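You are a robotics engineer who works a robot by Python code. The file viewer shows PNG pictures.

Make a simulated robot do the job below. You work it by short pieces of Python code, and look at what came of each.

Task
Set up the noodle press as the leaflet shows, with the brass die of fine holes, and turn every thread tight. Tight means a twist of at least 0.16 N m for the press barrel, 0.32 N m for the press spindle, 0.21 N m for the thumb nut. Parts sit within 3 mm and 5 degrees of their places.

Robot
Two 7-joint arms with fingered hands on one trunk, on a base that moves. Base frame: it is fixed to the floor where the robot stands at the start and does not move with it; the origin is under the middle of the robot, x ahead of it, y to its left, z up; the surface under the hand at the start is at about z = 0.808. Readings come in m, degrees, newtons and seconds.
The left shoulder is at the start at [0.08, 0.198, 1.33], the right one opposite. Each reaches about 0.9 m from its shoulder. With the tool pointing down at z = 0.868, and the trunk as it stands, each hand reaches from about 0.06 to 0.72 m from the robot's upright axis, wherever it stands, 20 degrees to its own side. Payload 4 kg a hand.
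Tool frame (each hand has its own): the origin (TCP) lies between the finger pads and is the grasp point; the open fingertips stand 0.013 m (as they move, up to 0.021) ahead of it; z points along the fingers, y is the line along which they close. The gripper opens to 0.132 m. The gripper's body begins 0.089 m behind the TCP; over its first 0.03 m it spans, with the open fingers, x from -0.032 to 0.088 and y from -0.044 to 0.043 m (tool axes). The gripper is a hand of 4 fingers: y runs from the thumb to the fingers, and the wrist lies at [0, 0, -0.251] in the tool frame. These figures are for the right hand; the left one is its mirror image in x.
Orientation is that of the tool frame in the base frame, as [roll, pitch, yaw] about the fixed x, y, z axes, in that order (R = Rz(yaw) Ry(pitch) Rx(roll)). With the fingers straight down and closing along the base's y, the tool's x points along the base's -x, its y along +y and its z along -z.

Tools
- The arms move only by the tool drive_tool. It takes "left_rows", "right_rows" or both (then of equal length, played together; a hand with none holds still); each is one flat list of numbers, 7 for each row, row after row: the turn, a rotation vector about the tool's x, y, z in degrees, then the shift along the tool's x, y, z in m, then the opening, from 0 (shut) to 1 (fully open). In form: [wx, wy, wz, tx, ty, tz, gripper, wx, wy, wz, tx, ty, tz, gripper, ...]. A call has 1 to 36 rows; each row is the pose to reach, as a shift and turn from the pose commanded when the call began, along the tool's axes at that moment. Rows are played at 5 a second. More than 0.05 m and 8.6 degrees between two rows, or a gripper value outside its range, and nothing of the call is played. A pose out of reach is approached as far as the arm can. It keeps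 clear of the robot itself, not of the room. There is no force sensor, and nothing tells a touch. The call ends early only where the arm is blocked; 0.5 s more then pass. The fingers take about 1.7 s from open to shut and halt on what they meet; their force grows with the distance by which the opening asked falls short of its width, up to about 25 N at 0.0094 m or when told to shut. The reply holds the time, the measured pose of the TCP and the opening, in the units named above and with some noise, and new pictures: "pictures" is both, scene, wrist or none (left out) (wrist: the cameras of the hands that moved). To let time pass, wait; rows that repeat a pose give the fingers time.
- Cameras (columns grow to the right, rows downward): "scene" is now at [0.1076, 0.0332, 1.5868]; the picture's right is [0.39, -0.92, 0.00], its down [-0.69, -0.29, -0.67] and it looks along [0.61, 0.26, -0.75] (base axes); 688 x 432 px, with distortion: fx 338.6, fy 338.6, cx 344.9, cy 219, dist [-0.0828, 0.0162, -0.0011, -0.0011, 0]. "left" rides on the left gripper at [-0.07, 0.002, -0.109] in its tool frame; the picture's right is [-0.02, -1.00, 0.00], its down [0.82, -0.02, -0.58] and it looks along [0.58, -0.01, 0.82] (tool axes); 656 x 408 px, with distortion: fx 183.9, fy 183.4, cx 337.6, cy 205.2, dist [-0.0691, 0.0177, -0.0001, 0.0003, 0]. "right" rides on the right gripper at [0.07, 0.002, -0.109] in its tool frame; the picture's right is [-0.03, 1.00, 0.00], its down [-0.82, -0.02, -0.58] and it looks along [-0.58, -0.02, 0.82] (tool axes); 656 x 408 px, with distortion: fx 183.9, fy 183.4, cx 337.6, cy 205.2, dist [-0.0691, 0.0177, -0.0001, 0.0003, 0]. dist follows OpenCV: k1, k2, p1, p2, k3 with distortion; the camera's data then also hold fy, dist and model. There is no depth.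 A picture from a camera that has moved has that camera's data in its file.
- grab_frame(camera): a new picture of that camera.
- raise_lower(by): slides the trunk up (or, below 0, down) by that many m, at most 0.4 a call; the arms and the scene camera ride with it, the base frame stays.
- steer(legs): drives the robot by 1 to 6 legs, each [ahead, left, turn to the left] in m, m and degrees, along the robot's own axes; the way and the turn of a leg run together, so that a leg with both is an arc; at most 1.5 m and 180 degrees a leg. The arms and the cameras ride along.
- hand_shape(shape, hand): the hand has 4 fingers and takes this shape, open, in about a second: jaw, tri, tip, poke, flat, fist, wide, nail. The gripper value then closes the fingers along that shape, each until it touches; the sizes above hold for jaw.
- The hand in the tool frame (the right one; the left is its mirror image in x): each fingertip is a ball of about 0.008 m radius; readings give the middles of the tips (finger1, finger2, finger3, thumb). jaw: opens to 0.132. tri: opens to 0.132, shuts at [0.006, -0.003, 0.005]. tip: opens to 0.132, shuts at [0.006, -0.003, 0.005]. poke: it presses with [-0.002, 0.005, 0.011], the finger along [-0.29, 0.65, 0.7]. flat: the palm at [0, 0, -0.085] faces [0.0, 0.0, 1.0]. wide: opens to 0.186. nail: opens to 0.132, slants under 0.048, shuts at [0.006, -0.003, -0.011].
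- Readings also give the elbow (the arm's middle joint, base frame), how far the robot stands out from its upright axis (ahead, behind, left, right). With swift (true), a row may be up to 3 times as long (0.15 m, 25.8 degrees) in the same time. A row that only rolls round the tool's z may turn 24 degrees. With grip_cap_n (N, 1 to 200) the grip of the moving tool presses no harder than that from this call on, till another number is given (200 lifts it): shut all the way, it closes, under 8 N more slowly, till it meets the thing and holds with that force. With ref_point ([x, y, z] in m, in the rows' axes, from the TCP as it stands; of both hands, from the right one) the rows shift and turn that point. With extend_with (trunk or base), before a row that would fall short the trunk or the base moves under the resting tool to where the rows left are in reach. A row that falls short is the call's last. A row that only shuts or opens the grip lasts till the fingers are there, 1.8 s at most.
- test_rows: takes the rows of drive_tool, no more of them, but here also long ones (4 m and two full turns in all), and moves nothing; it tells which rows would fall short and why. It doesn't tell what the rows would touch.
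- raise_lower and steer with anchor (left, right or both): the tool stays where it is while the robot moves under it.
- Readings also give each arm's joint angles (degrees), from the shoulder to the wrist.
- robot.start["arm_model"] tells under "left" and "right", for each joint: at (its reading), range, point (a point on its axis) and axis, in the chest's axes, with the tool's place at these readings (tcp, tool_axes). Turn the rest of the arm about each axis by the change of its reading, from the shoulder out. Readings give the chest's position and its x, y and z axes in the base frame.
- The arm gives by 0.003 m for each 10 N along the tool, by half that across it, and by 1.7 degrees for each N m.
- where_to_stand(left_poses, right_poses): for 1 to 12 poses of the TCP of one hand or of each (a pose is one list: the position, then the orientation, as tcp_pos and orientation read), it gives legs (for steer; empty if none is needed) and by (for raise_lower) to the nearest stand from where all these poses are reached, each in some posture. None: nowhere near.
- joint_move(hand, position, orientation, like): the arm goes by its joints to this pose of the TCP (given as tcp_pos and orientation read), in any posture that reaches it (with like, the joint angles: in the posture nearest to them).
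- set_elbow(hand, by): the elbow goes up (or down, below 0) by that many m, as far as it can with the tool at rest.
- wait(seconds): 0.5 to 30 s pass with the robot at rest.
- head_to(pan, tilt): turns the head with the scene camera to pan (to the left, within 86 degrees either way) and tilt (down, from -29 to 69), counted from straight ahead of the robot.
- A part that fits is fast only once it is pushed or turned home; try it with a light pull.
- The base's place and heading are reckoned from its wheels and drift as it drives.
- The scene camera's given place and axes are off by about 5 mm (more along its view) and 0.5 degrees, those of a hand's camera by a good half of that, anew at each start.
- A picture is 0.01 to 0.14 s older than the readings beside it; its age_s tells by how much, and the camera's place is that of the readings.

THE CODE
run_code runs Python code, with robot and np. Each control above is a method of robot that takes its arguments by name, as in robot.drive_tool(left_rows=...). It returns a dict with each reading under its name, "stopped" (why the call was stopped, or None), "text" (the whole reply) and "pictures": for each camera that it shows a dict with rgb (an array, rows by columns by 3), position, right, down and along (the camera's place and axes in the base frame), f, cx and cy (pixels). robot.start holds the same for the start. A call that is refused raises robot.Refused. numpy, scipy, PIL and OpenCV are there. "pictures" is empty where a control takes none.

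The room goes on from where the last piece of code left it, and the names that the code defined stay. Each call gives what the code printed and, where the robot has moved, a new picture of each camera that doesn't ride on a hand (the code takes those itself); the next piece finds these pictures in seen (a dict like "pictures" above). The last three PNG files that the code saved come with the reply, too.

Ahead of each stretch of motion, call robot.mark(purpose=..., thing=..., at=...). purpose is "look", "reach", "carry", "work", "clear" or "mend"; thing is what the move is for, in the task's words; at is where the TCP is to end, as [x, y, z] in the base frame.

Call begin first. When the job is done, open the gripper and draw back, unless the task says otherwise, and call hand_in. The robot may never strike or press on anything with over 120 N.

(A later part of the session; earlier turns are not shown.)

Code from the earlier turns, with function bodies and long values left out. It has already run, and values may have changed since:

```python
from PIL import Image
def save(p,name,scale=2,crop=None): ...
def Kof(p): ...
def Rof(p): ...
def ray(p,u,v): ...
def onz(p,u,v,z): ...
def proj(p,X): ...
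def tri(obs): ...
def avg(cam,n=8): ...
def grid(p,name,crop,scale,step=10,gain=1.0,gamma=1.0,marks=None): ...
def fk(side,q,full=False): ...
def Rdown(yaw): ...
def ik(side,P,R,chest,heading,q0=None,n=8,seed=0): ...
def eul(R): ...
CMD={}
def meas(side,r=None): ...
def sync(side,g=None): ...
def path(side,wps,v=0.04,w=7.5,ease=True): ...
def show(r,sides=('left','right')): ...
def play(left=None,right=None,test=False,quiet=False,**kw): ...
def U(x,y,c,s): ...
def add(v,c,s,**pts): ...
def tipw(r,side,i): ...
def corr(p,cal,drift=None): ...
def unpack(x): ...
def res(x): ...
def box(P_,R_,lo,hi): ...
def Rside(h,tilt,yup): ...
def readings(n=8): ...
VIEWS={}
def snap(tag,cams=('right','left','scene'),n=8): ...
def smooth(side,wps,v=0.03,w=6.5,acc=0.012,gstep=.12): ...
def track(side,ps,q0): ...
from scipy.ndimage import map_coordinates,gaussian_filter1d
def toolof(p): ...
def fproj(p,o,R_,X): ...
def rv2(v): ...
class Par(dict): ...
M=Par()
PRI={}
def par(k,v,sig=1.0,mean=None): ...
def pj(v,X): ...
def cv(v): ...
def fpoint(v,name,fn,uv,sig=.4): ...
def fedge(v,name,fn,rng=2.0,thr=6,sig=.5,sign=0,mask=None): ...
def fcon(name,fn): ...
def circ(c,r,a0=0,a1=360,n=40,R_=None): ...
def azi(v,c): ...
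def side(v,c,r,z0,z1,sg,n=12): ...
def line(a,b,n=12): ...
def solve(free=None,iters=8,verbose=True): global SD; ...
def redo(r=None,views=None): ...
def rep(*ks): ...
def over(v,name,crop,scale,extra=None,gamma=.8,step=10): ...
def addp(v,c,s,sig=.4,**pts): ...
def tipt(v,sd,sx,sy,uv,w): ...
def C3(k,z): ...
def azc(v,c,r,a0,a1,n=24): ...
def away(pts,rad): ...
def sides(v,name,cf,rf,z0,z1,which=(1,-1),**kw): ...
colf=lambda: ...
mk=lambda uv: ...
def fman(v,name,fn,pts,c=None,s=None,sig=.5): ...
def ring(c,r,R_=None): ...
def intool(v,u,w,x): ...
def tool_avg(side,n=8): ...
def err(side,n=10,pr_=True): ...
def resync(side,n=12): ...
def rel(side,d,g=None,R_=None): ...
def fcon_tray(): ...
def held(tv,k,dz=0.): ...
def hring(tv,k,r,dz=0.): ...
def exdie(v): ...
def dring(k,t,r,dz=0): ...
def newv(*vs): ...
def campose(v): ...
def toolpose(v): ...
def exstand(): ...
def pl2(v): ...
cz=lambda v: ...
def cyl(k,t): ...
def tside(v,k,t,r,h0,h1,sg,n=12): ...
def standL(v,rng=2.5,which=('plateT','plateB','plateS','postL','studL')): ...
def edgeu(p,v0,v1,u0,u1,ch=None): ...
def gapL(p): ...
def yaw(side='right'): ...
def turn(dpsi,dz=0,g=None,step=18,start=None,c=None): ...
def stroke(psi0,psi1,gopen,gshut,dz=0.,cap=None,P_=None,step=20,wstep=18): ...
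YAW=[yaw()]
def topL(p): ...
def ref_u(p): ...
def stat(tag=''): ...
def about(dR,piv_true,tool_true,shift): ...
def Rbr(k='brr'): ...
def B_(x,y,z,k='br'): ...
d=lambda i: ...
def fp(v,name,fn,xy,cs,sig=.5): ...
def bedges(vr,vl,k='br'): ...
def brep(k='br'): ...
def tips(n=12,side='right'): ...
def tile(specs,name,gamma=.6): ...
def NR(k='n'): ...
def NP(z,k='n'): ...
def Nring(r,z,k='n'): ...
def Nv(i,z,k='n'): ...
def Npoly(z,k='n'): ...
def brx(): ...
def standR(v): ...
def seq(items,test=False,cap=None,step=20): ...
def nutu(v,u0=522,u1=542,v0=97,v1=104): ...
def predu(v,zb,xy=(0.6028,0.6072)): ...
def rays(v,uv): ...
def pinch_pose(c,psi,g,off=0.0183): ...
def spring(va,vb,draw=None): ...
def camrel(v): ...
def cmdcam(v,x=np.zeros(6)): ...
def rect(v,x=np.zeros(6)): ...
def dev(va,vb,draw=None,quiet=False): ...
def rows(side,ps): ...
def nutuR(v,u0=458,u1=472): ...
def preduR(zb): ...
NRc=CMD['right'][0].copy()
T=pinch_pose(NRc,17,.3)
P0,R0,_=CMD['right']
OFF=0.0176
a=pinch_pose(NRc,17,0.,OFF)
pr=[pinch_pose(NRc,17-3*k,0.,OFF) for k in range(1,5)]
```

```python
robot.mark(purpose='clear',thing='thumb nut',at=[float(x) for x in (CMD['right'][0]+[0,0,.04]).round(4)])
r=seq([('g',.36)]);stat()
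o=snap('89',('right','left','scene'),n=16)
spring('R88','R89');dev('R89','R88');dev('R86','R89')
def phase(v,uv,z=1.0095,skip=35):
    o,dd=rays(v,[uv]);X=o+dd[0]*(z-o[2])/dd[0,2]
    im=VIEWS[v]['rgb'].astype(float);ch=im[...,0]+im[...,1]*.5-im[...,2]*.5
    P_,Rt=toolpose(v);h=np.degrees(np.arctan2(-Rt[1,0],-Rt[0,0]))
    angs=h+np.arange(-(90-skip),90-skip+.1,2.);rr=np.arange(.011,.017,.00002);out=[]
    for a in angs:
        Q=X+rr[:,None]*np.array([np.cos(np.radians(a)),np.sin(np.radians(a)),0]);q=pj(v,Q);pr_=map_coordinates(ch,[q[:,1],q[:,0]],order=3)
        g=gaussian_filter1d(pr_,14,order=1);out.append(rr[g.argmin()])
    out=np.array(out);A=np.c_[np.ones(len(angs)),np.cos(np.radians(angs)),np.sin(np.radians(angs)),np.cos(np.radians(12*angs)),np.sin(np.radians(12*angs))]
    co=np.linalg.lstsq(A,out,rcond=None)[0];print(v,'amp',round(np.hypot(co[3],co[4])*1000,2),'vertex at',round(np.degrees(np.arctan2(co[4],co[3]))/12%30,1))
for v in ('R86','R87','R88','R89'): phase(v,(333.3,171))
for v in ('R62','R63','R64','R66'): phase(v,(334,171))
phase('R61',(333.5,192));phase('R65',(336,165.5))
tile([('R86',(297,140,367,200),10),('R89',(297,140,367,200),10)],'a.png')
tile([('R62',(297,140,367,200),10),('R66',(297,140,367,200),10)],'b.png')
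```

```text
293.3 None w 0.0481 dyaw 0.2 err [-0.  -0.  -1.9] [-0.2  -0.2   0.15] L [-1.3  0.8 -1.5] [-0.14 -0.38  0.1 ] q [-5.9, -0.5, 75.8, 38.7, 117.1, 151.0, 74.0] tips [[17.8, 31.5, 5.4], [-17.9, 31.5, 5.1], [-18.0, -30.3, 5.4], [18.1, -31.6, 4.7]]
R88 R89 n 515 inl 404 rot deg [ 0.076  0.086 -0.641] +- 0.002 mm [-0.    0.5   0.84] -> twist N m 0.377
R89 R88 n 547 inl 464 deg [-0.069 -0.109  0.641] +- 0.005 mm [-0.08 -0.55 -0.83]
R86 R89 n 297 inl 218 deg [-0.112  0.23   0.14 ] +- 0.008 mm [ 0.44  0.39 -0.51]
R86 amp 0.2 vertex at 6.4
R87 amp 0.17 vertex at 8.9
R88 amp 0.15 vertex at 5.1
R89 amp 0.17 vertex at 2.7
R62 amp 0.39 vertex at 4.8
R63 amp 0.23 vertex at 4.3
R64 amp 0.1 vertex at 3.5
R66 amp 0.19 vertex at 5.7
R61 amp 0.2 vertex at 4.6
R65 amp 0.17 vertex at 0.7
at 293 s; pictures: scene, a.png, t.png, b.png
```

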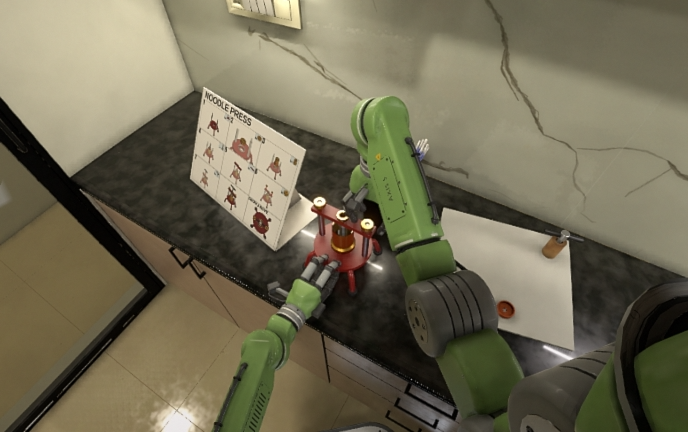

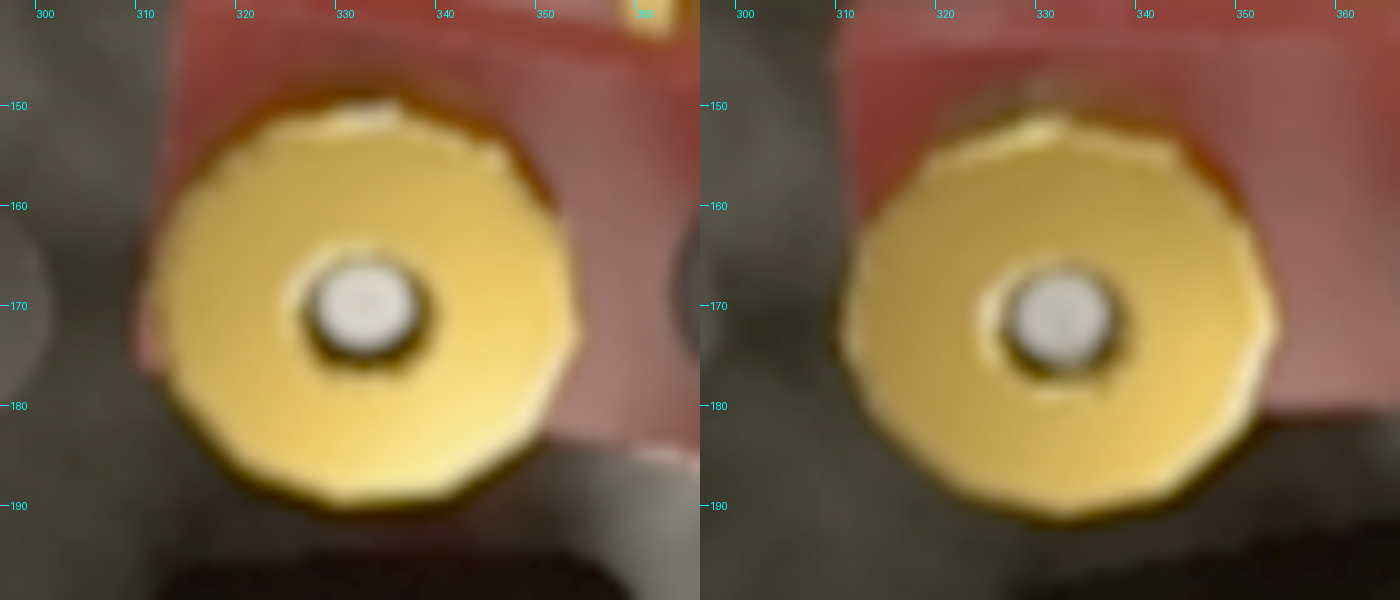

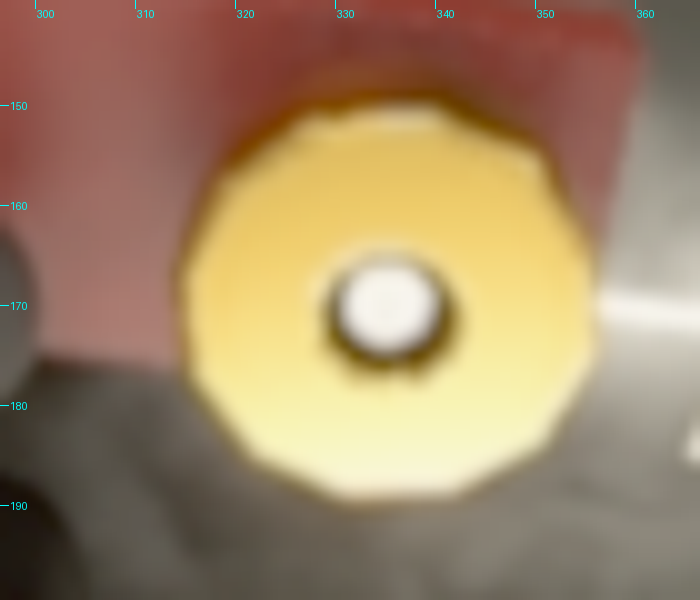

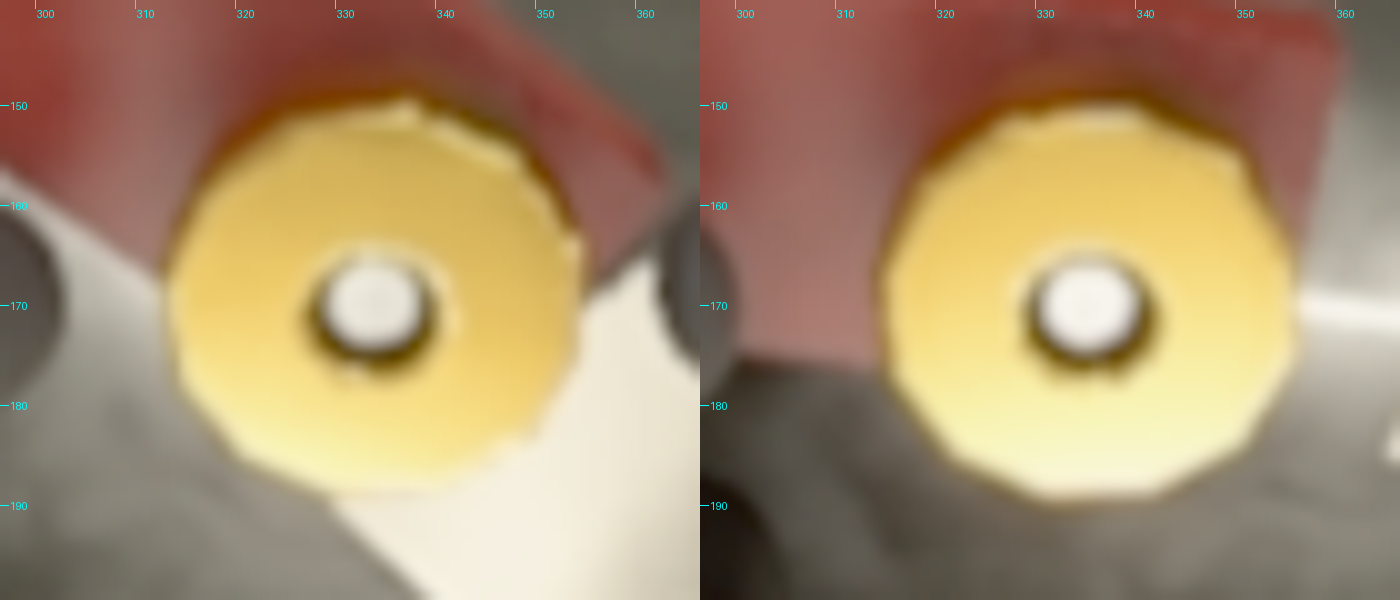

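```python
for v in VIEWS:
    if v[0] in 'RL':
        try:
            o,R_=campose(v);c=(M['spin']-o)@R_
            if c[2]>0.02 and np.hypot(c[0],c[1])<2.1*c[2]:
                uv=pj(v,M['spin'])[0]
                if 0<uv[0]<656 and -20<uv[1]<408 and not(150<uv[0]<510 and uv[1]>300): print(v,uv.round(0),round(np.linalg.norm(c),2),end='; ')
        except Exception as e: pass
uv=pj('R89',M['spin'])[0].astype(int);print(uv)
grid(VIEWS['S89'],'a.png',(535,220,595,270),16,10,gamma=.8)
grid(VIEWS['R89'],'b.png',(0,170,140,310),7,10,gamma=.7)
```

```text
R4 [278. 263.] 0.33; R5 [262. 250.] 0.3; R6 [123. 191.] 0.16; L6 [354. 244.] 0.77; R1 [333. 295.] 0.43; R3 [296. 274.] 0.38; L7 [354. 244.] 0.77; L9 [354. 244.] 0.77; L10 [353. 244.] 0.77; L11 [353. 244.] 0.77; L12 [353. 244.] 0.77; L13 [353. 244.] 0.77; R14 [223. 272.] 0.26; L14 [355. 256.] 0.73; L15 [355. 256.] 0.73; L16 [355. 256.] 0.73; L17 [355. 256.] 0.73; L18 [355. 256.] 0.73; Lt [355. 255.] 0.73; L19 [355. 256.] 0.73; L21 [354. 256.] 0.73; L22 [354. 255.] 0.73; L24 [354. 255.] 0.73; L25 [354. 255.] 0.73; L26 [354. 255.] 0.73; L27 [354. 255.] 0.73; L28 [354. 256.] 0.73; L29 [354. 255.] 0.73; L30 [354. 255.] 0.73; L31 [354. 255.] 0.73; L32 [354. 255.] 0.73; L34 [354. 256.] 0.73; L35 [354. 255.] 0.73; L36 [354. 255.] 0.73; L37 [354. 255.] 0.73; L38 [354. 255.] 0.73; L40 [354. 255.] 0.73; L41 [354. 256.] 0.73; L42 [354. 256.] 0.73; L43 [354. 255.] 0.73; L44 [354. 255.] 0.73; L45 [354. 255.] 0.73; L46 [354. 255.] 0.73; L47 [354. 255.] 0.73; L48 [354. 255.] 0.73; L49 [354. 255.] 0.73; L50 [354. 256.] 0.73; L51 [354. 255.] 0.73; L52 [354. 255.] 0.73; L53 [354. 255.] 0.73; L54 [354. 255.] 0.73; L55 [354. 255.] 0.73; L56 [354. 255.] 0.73; L57 [354. 255.] 0.73; L58 [354. 255.] 0.73; L59 [354. 255.] 0.73; L60 [354. 256.] 0.73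; L61 [354. 256.] 0.73; L62 [354. 255.] 0.73; L63 [354. 255.] 0.73; L64 [354. 255.] 0.73; R65 [ 15. 254.] 0.68; L65 [354. 255.] 0.73; R66 [ 20. 255.] 0.68; L66 [354. 255.] 0.73; R67 [406.   3.] 0.08; L67 [354. 256.] 0.73; R70 [403.  -3.] 0.07; R73 [420.  -9.] 0.07; R74 [548. 250.] 0.59; L74 [354. 256.] 0.73; R75 [565. 248.] 0.59; L75 [354. 256.] 0.73; L76 [354. 255.] 0.73; R76 [569. 251.] 0.59; L77 [354. 255.] 0.73; R77 [573. 254.] 0.59; L78 [354. 255.] 0.73; R78 [567. 259.] 0.59; L79 [354. 256.] 0.73; L80 [354. 255.] 0.73; L81 [354. 255.] 0.73; L82 [354. 255.] 0.73; L83 [354. 255.] 0.73; L84 [354. 255.] 0.73; L85 [354. 255.] 0.73; R85 [ 46. 238.] 0.59; L86 [354. 255.] 0.73; R86 [ 90. 255.] 0.59; R87 [ 90. 256.] 0.59; L87 [354. 255.] 0.73; R88 [147. 281.] 0.6; L88 [354. 256.] 0.73; R89 [149. 282.] 0.6; L89 [354. 256.] 0.73; [148 282]
at 293 s; pictures: a.png, b.png
```

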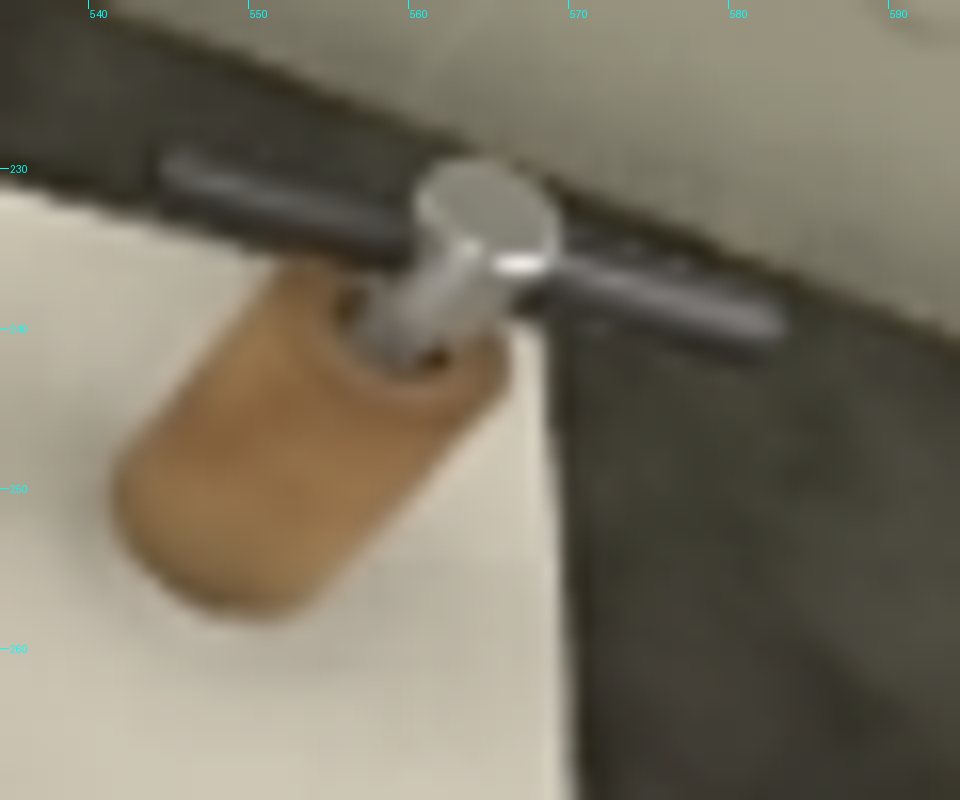

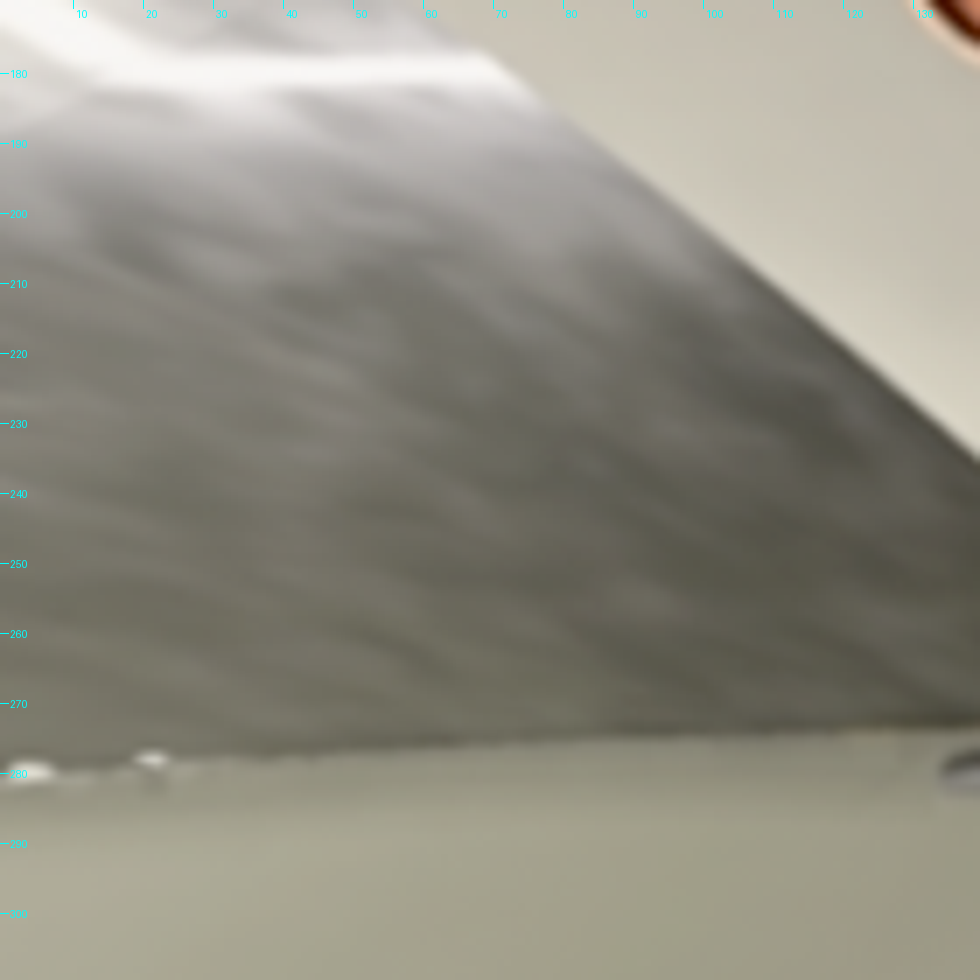

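```python
grid(VIEWS['R6'],'a.png',(40,120,260,260),5,10,gamma=.7)
grid(VIEWS['R14'],'b.png',(180,220,290,310),10,10,gamma=.7)
grid(VIEWS['R70'],'c.png',(200,0,620,110),3.5,10,gamma=.7)
```

```text
at 293 s; pictures: a.png, b.png, c.png
```

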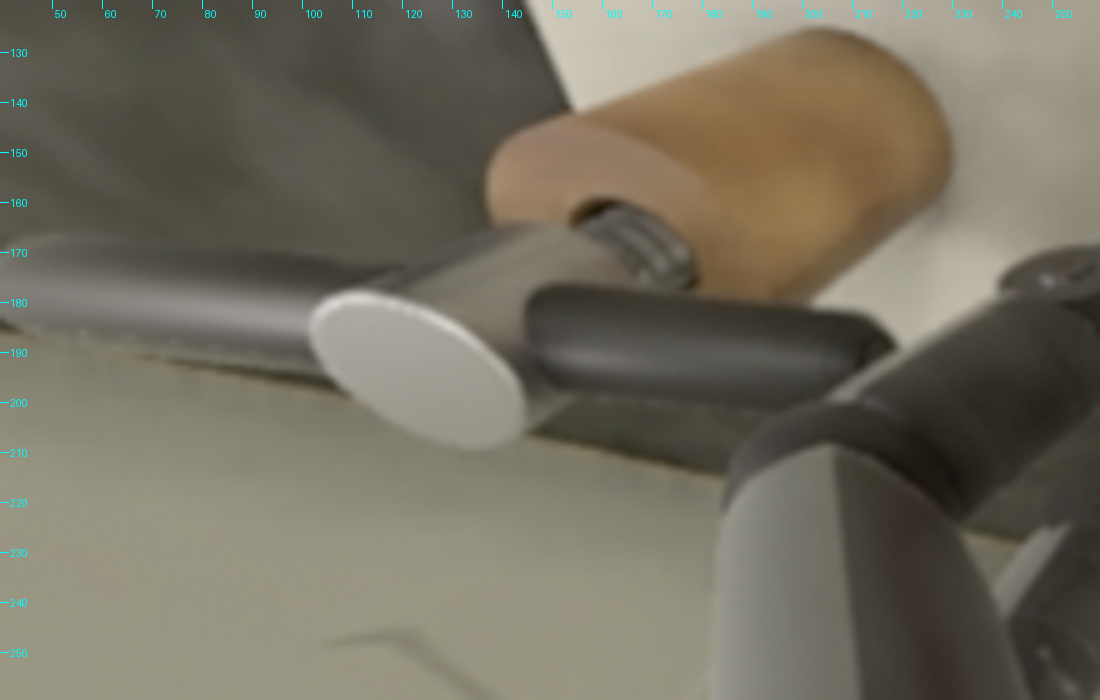

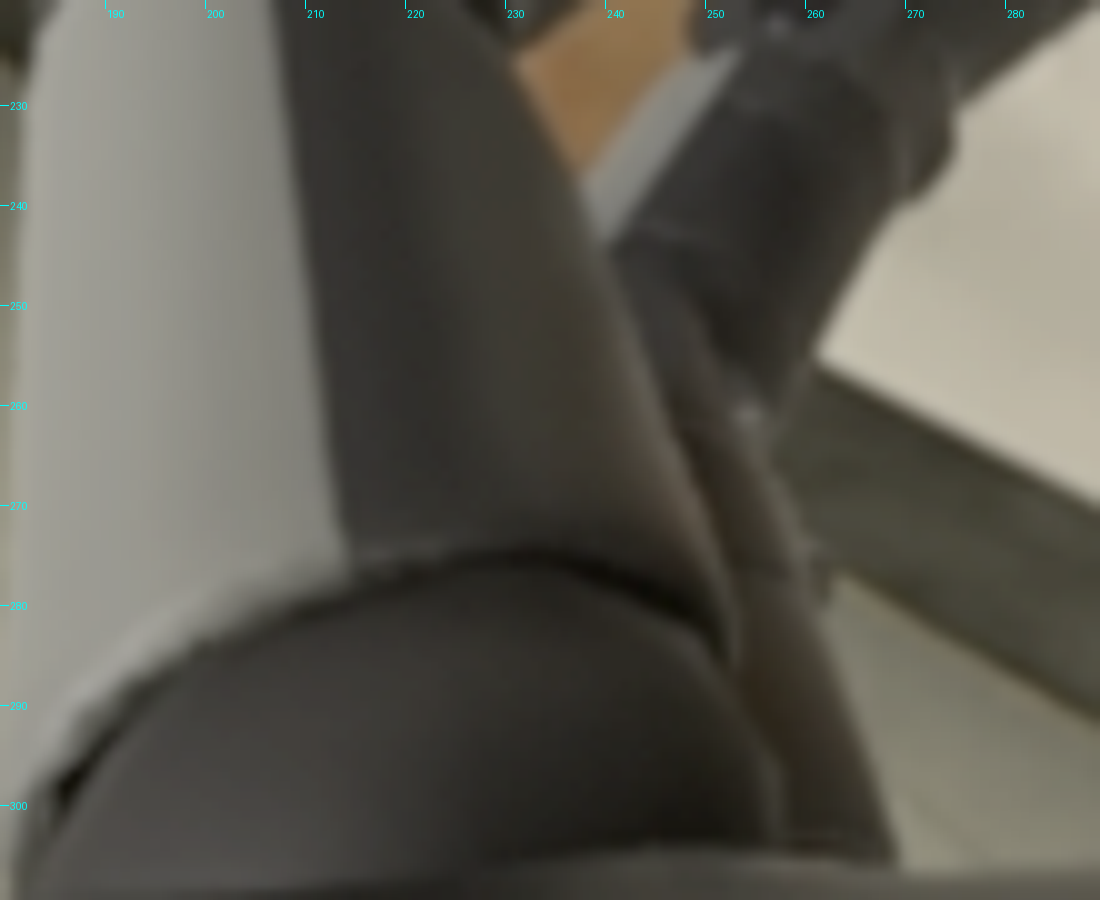

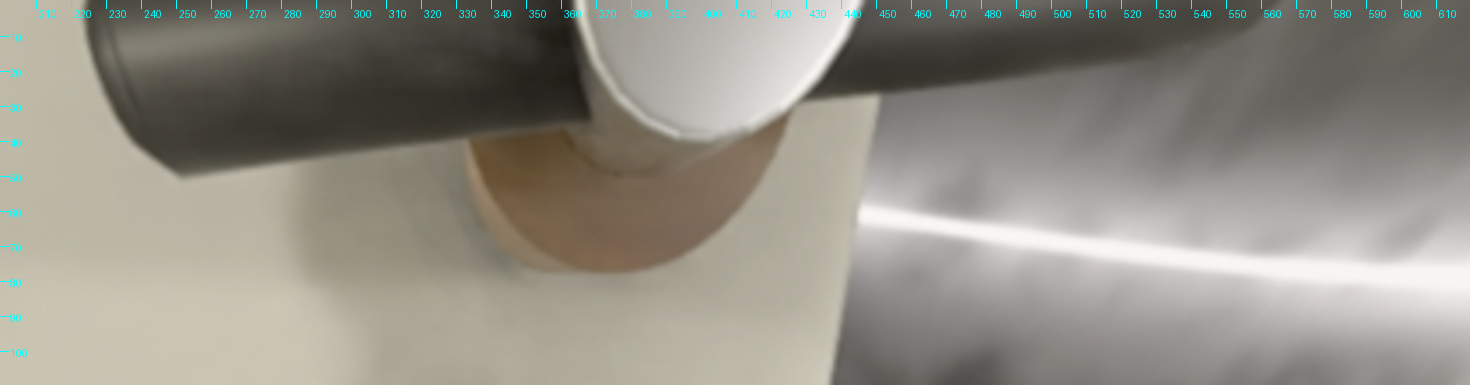

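```python
par('sp',M['spin'],0.004);par('spd',[0.0105,0.022,0.008,0.006,0.045],[.002,.008,.004,.002,.005]);par('sph',[np.radians(106)],.2);par('hol',[0.9504,0.089,0.878,0.019],[.005,.005,.008,.003]);par('spt',[0,0],.02)
def SR(k='sp'): return rv2(np.r_[M[k+'t'],0])@rv2([0,0,M[k+'h'][0]])
def SP(x,y,z,k='sp'): return M[k]+SR(k)@np.array([x,y,z])
def barsil(v,sg,k='sp',L=0.06):
    a=SR(k)[:,0];c=SP(0,0,-M['spd'][2],k);o=campose(v)[0];w=o-c;w-=a*(w@a);D=np.linalg.norm(w);w/=D;n=np.cross(a,w);r=M['spd'][3]
    off=r*(w*r/D+sg*n*np.sqrt(1-(r/D)**2));return line(c+off-a*L,c+off+a*L,40)
def best(v,name,pts,c,s,k='sp'):
    e=np.array([U(x,y,c,s) for x,y in pts]);ds=[np.linalg.norm(e[:,None]-pj(v,barsil(v,sg,k))[None],axis=2).min(1).mean() for sg in (1,-1)];sg=(1,-1)[int(np.argmin(ds))]
    fman(v,name,lambda:barsil(v,sg,k),pts,c,s,sig=.7);return sg
top=lambda:ring(M['sp'],M['spd'][0],SR());bot=lambda:ring(SP(0,0,-M['spd'][1]),M['spd'][0],SR());holt=lambda:ring(M['hol'][:3],M['hol'][3]);holb=lambda:ring(np.r_[M['hol'][:2],0.817],M['hol'][3])
v='R6';c=(40,120);s=5
fman(v,'sptop',top,[(310,325),(325,297),(365,291),(420,302),(480,335),(520,385),(527,420),(505,445),(465,448),(410,430),(350,395),(318,355)],c,s)
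fman(v,'spbot',bot,[(490,228),(540,222),(590,237),(635,270)],c,s,sig=.8)
best(v,'bar1',[(60,235),(200,243),(330,262),(570,285),(700,295),(850,312)],c,s);best(v,'bar2',[(570,392),(700,400),(790,408)],c,s)
fman(v,'holt',holt,[(487,185),(500,148),(560,122),(620,127),(690,165)],c,s);fman(v,'holb',holb,[(810,28),(870,45),(930,100),(952,160),(940,195)],c,s)
v='R67';c=(220,0);s=4
fman(v,'sptop',top,[(612,10),(622,70),(650,120),(700,150),(750,157),(810,140),(865,95),(900,45),(918,5)],c,s,sig=.8)
fman(v,'spbot',bot,[(583,140),(605,178),(640,192)],c,s,sig=.8)
sg=best(v,'bar1',[(160,152),(400,140),(570,130),(850,125),(1050,122),(1270,106)],c,s)
fman(v,'holt',holt,[(475,140),(495,225),(560,290),(640,303),(730,272),(800,200),(828,140)],c,s,sig=.8)
fp(v,'nut2',lambda:M['nut2'],(330.3*8+4-277*8,151.4*8+4-800),((277,100),8),.4)
fp('S89','sp',lambda:M['sp'],(487,215),((535,220),16),.4)
for v in ('R67','R70'): PRI['pv'+v]=(np.zeros(6),np.array([.002]*3+[.0012]*3))
solve(['sp','spd','sph','spt','hol','pvR67'],iters=20);rep('sp','spd','sph','spt','hol','pvR67');print(np.degrees(M['sph']))
b=barsil('R67',sg,L=.06);b=line(b[0],b[-1],600);uv=pj('R67',b)
for xy in ((155,152),(1285,103)):
    i=np.linalg.norm(uv-U(*xy,(220,0),4),axis=1).argmin();print('end',-.06+.12*i/599)
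over('R6','a.png',(40,120,260,260),5,gamma=.7);over('R67','b.png',(220,0,600,120),4,gamma=.7)
```

```text
bad: [(('R67', 'sptop'), 0.85), (('R67', 'spbot'), 1.16), (('R67', 'holt'), 1.21)]
sp [0.9535 0.0884 0.9095] +- [0.41 0.36 0.37]
spd [0.0112 0.0223 0.0108 0.0072 0.045 ] +- [0.12 0.52 0.43 0.14 5.  ]
sph [1.8562] +- [3.49]
spt [-0.0084 -0.004 ] +- [9.23 8.96]
hol [0.9534 0.0885 0.8748 0.0203] +- [0.46 0.27 0.51 0.26]
pvR67 [-0.0009  0.0009 -0.0002  0.      0.001  -0.0003] +- [1.87 1.82 1.94 0.33 0.45 0.63]
[106.3548]
end 0.04898163606010017
end -0.04978297161936561
at 293 s; pictures: a.png, b.png
```

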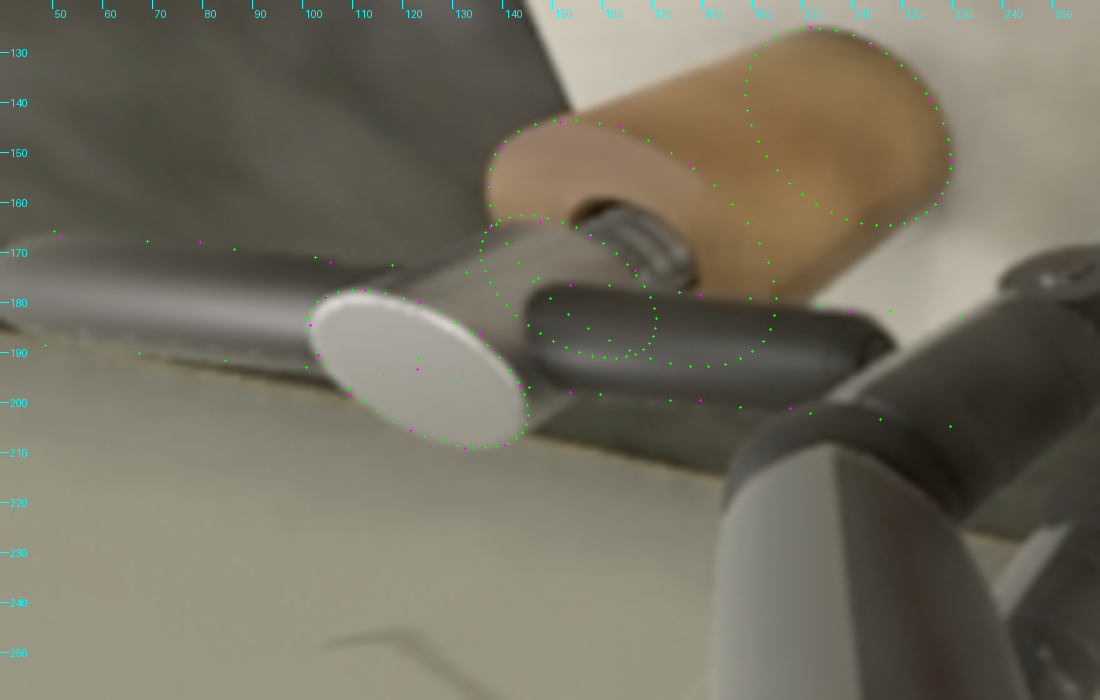

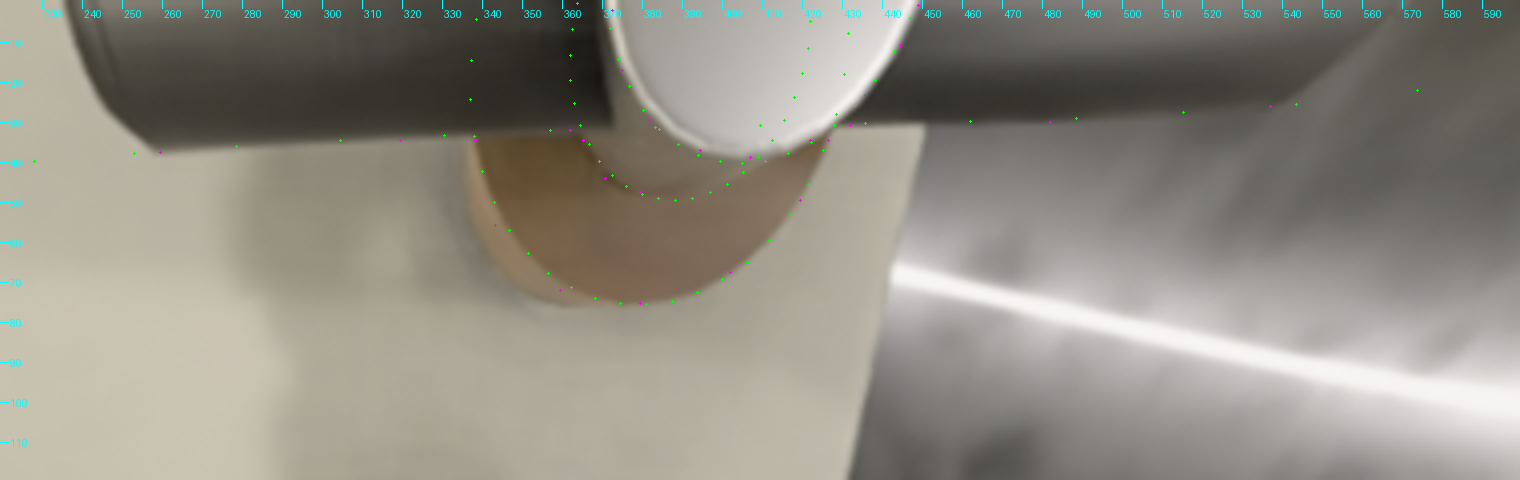

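```python
def hitz(v,uv,z):
    o,dd=rays(v,uv);return o+dd*((z-o[2])/dd[:,2])[:,None]
print(hitz('S89',[(195,90),(420,178),(550,225),(680,277)],0.809))
grid(VIEWS['L89'],'a.png',(330,0,656,408),2.6,20,gamma=.6)
grid(VIEWS['L40'],'b.png',(330,0,656,408),2.6,20,gamma=.6)
grid(VIEWS['S89'],'c.png',(0,0,688,432),2,20,gamma=.8)
print(campose('L89')[0],campose('L9')[0])
```

```text
[[ 0.9081  1.5485  0.809 ]
 [ 0.9989  0.5202  0.809 ]
 [ 1.0598  0.1105  0.809 ]
 [ 1.1006 -0.2557  0.809 ]]
[0.4228 0.594  0.892 ] [0.3632 0.5891 0.9014]
at 293 s; pictures: a.png, b.png, c.png
```

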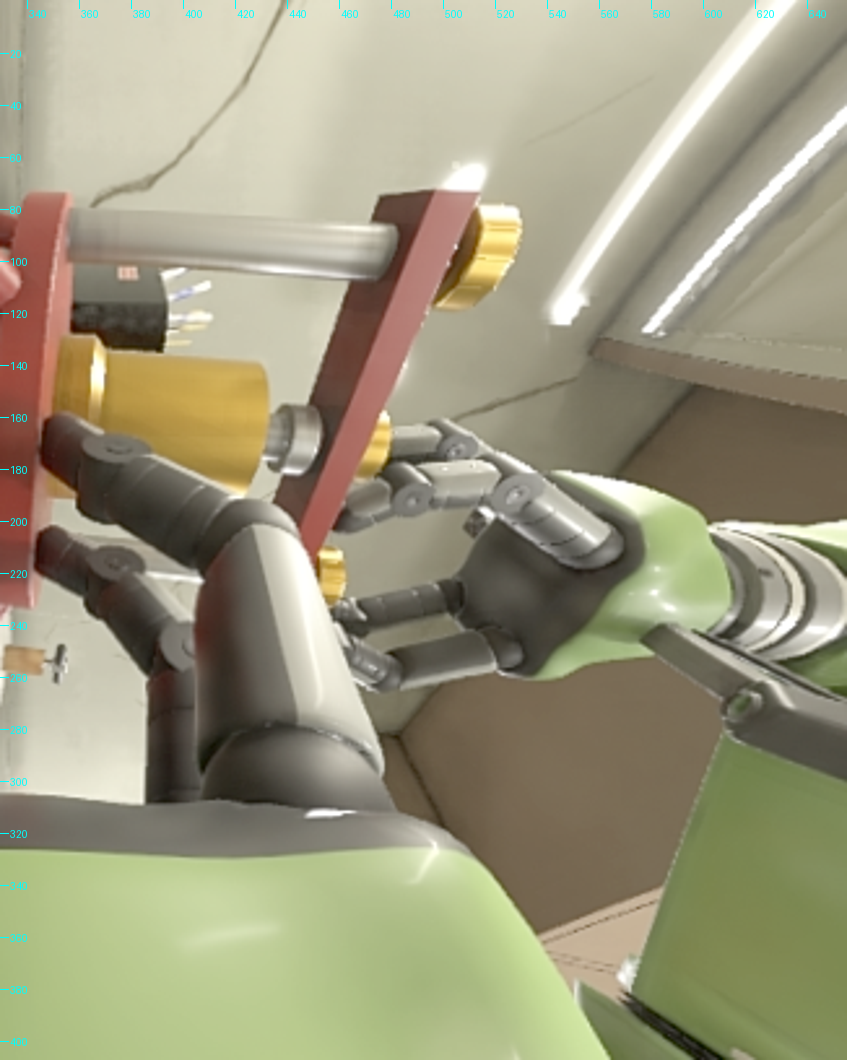

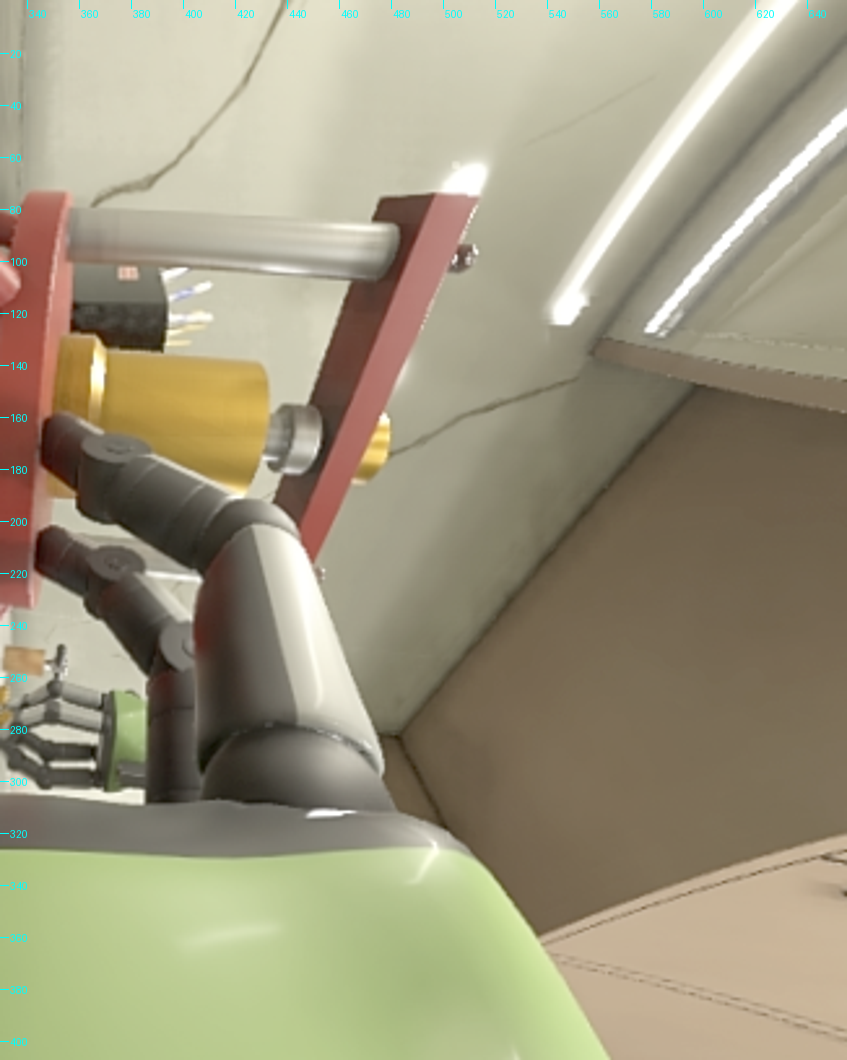

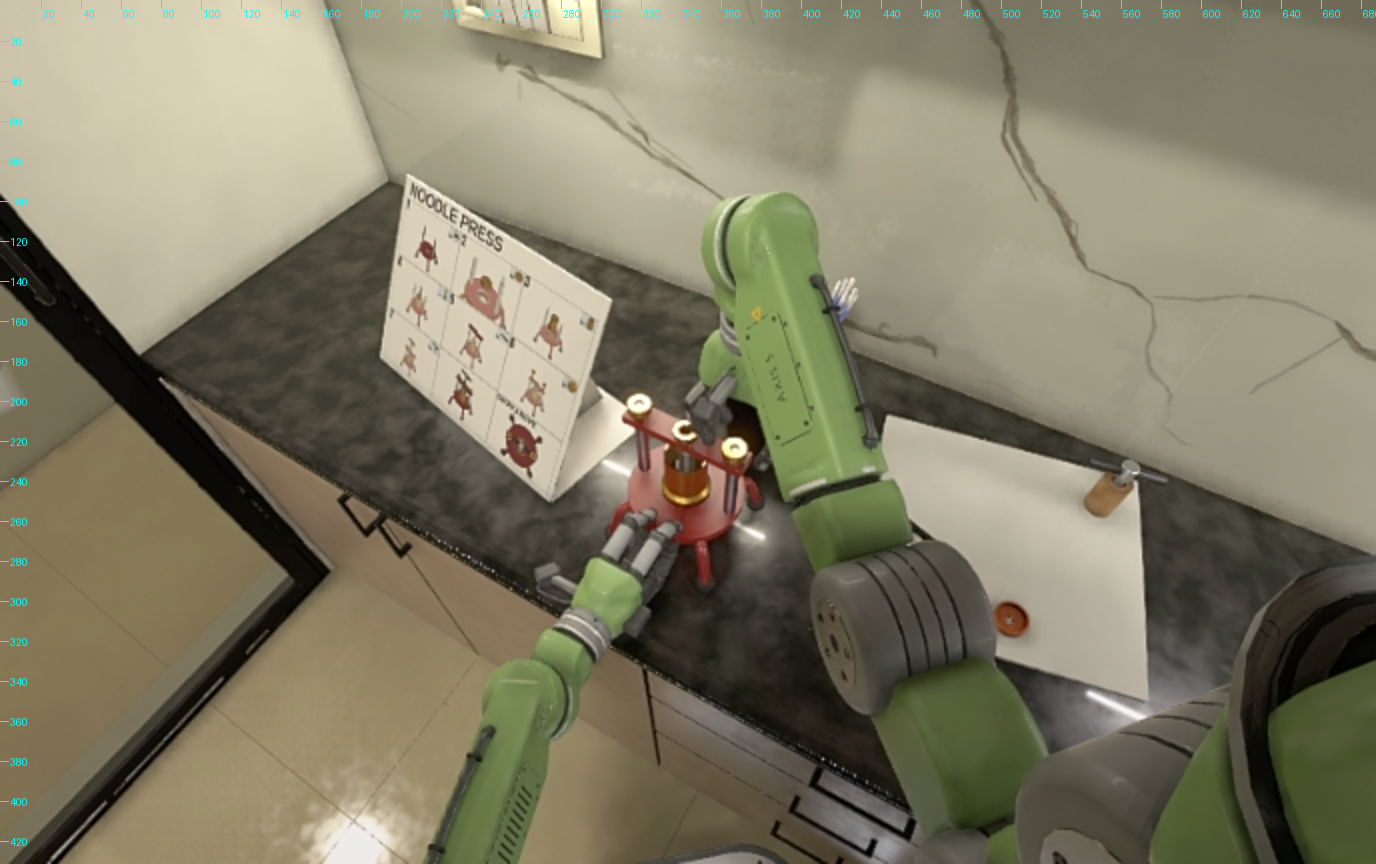

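```python
A_=np.array([0.9081,1.5485]);B2=np.array([1.1006,-0.2557]);nW=np.array([B2[1]-A_[1],-(B2[0]-A_[0])]);nW/=np.linalg.norm(nW);nW*=np.sign(nW[0]);dW=nW@np.array([1.005,0.5202])
def hitw(v,uv):
    o,dd=rays(v,uv);return o+dd*((dW-o[:2]@nW)/(dd[:,:2]@nW))[:,None]
W_=hitw('L74',[U(x,y,(330,0),2.6) for x,y in [(595,350),(700,220),(700,385),(550,555),(400,735)]]);print(W_)
print('low one',hitz('L74',[U(x,y,(330,0),2.6) for x,y in [(600,352),(846,405),(650,330),(846,110)]],W_[0,2]))
print('high one',hitz('L74',[U(x,y,(330,0),2.6) for x,y in [(540,935),(700,872),(846,832)]],W_[3,2]))
print(hitw('S89',[(300,28),(228,10)]))
for v in ('L0','L1','L2','L3','L4','L5','L6','L9','S0','S1'):
    if v in VIEWS: print(v,campose(v)[0].round(2),campose(v)[1][:,2].round(2))
Image.fromarray(np.vstack([VIEWS['L9']['rgb'],VIEWS['L6']['rgb']])).resize((984,1224),Image.BICUBIC).save('a.png')
```

```text
[[ 1.0002  0.5648  1.4219]
 [ 0.9888  0.6724  1.4259]
 [ 1.0033  0.5365  1.5389]
 [ 1.0272  0.3125  1.5394]
 [ 1.0714 -0.102   1.5428]]
low one [[0.9941 0.5635 1.4219]
 [0.8231 0.5437 1.4219]
 [0.9627 0.5862 1.4219]
 [0.951  0.7242 1.4219]]
high one [[ 0.7614 -0.0904  1.5394]
 [ 0.7395  0.1233  1.5394]
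 [ 0.7261  0.2324  1.5394]]
[[0.9594 0.9477 1.1866]
 [0.9307 1.2163 1.1898]]
L4 [0.22 0.76 1.08] [-0.12 -0.54 -0.84]
L6 [0.36 0.59 0.9 ] [ 0.87 -0.48 -0.1 ]
L9 [0.36 0.59 0.9 ] [ 0.87 -0.48 -0.1 ]
S0 [0.11 0.03 1.59] [ 0.61  0.26 -0.75]
S1 [0.11 0.03 1.59] [ 0.6   0.26 -0.75]
at 293 s; pictures: a.png
```

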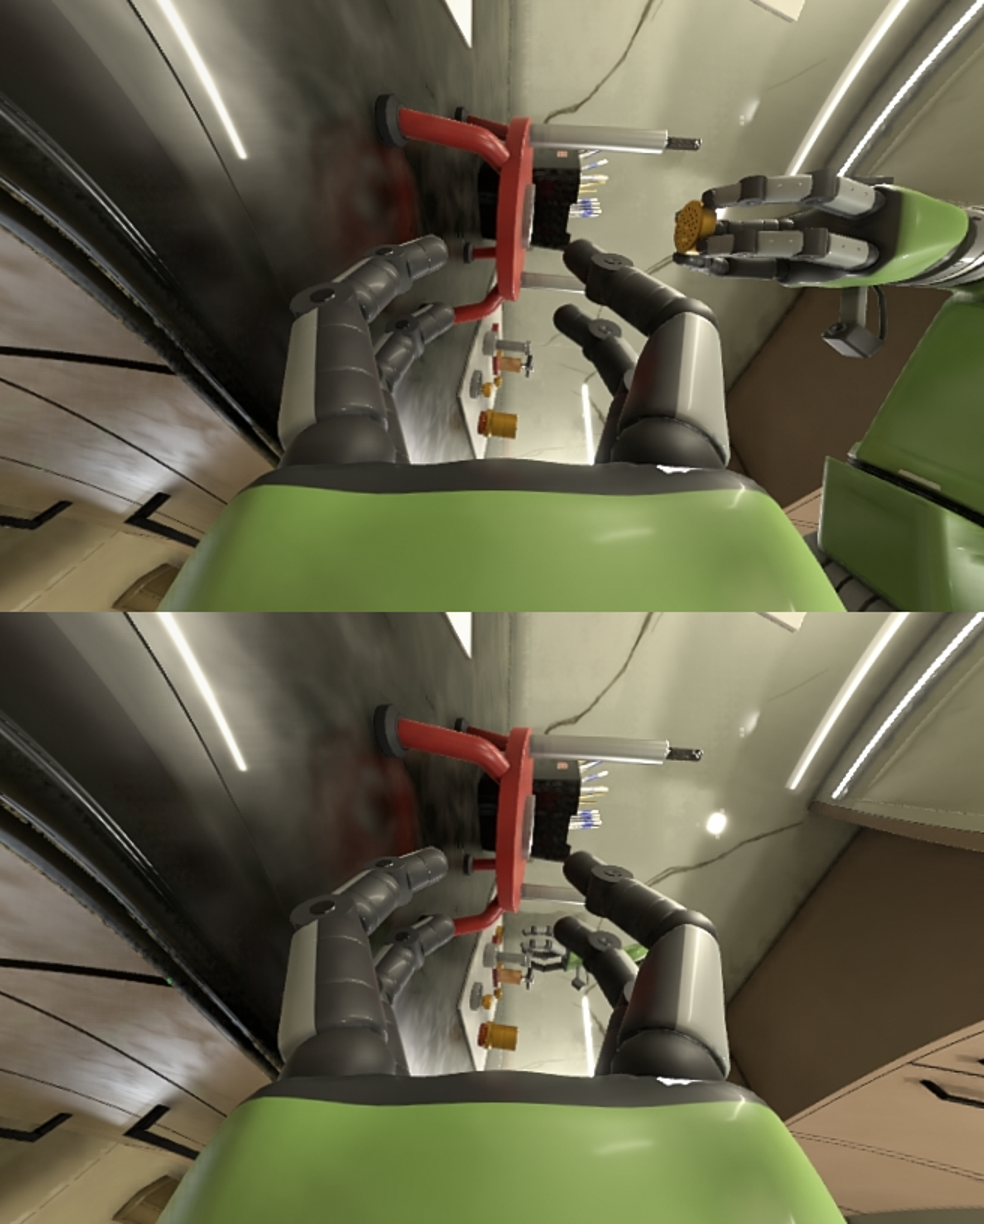

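```python
P0=CMD['right'][0];T=np.array([0.9535,0.0890,0.940])
wps=[(P0+[0.003,-0.006,0.03],Rdown(7),.36,.022),((0.715,0.375,1.04),Rdown(35),.33,.04),((0.87,0.18,1.0),Rdown(80),.28,.042),(T+[-0.006,0.006,0.022],Rdown(104),.26,.032),(T,Rdown(106.35),.26,.016)]
pr=smooth('right',wps,w=8);print(len(pr))
t=play(right=pr+[(T-[0,0,.036],Rdown(106.35),.26)],test=True)
if 'every row is in reach' in t['text']:
    robot.mark(purpose='reach',thing='press spindle',at=[0.9535,0.0884,0.9037])
    r=play(right=pr,quiet=True);YAW[0]=106.35;stat()
    o=snap('90',n=12);newv('R90','L90','S90')
    ex=np.vstack([top()[::4],barsil('R90',1,L=.05),barsil('R90',-1,L=.05),holt()[::4]])
    over('R90','a.png',(267,80,407,250),6,ex,gamma=.7)
```

```text
18
every row is in reach
right fingertips at the last pose, as now bent (base frame): [[0.929, 0.063, 0.898], [0.919, 0.098, 0.899], [0.979, 0.116, 0.899], [0.99, 0.081, 0.899]]
 297.4 None w 0.0338 dyaw -0.15 err [ 1.1 -2.5  0.2] [-0.15 -0.16 -0.17] L [-0.6 -0.5 -0.4] [ 0.03 -0.35  0.02] q [49.2, 51.6, 22.6, 16.4, 144.4, 109.9, -54.9] tips [[17.8, 25.8, 6.2], [-18.7, 24.5, 4.9], [-18.0, -26.0, 5.2], [17.6, -25.5, 5.9]]
at 297 s; pictures: scene, a.png
```

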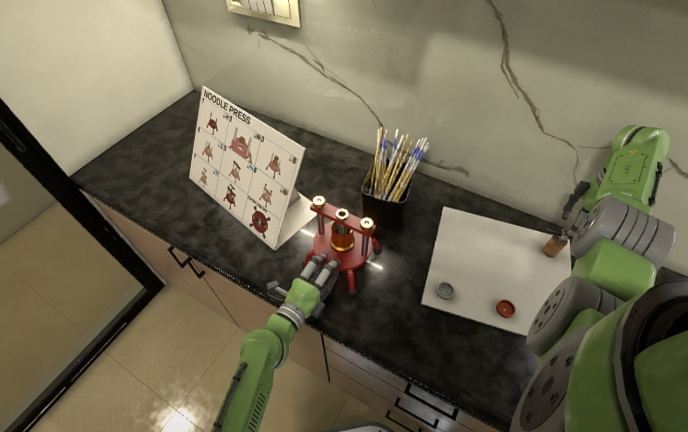

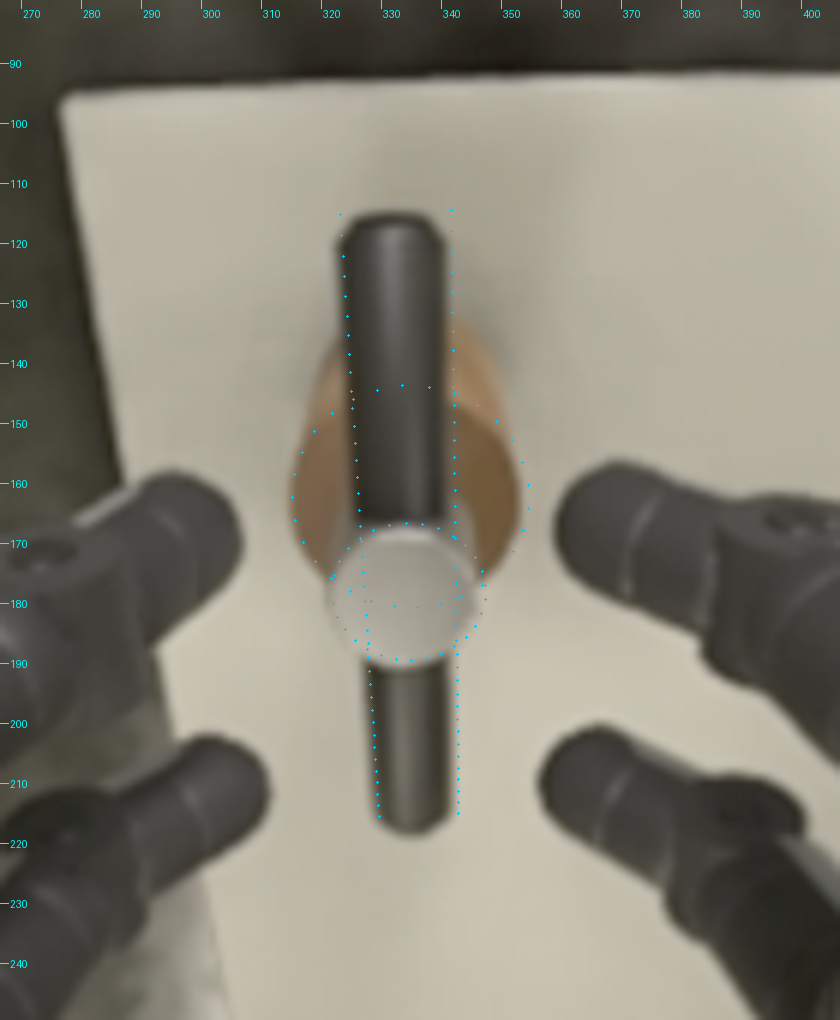

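```python
P_,Rt=toolpose('R90');X=hitz('R90',[(333.5,178.7)],0.9095)[0];E=hitz('R90',[(331.3,122),(334.7,214)],0.8987)
off=Rt.T@(X-P_);print(off,np.degrees(np.arctan2(*(E[1]-E[0])[[1,0]])),np.degrees(np.arctan2(-Rt[1,0],-Rt[0,0])))
R_=CMD['right'][1];Tg=CMD['right'][0]+R_@[off[0],off[1],0];Tg[2]=0.9037
pr=smooth('right',[(Tg+[0,0,.018],R_,.25),(Tg,R_,.22)],v=0.012)
r=play(right=pr,quiet=True);stat()
o=snap('91',('right',),n=12);newv('R91')
grid(VIEWS['R91'],'a.png',(277,110,397,250),7,10,gamma=.7)
```

```text
[-0.0023 -0.0003  0.0307] 106.02544720815939 106.17822468461532
 299.6 None w 0.0286 dyaw -0.25 err [0.8 0.7 1. ] [-0.28 -0.2  -0.2 ] L [-0.5 -0.5 -0.4] [ 0.03 -0.35  0.02] q [48.8, 54.3, 14.2, 17.4, 147.6, 103.2, -51.1] tips [[17.9, 22.0, 5.9], [-17.8, 22.4, 5.2], [-17.5, -21.8, 4.9], [18.1, -22.3, 4.4]]
at 300 s; pictures: scene, a.png
```

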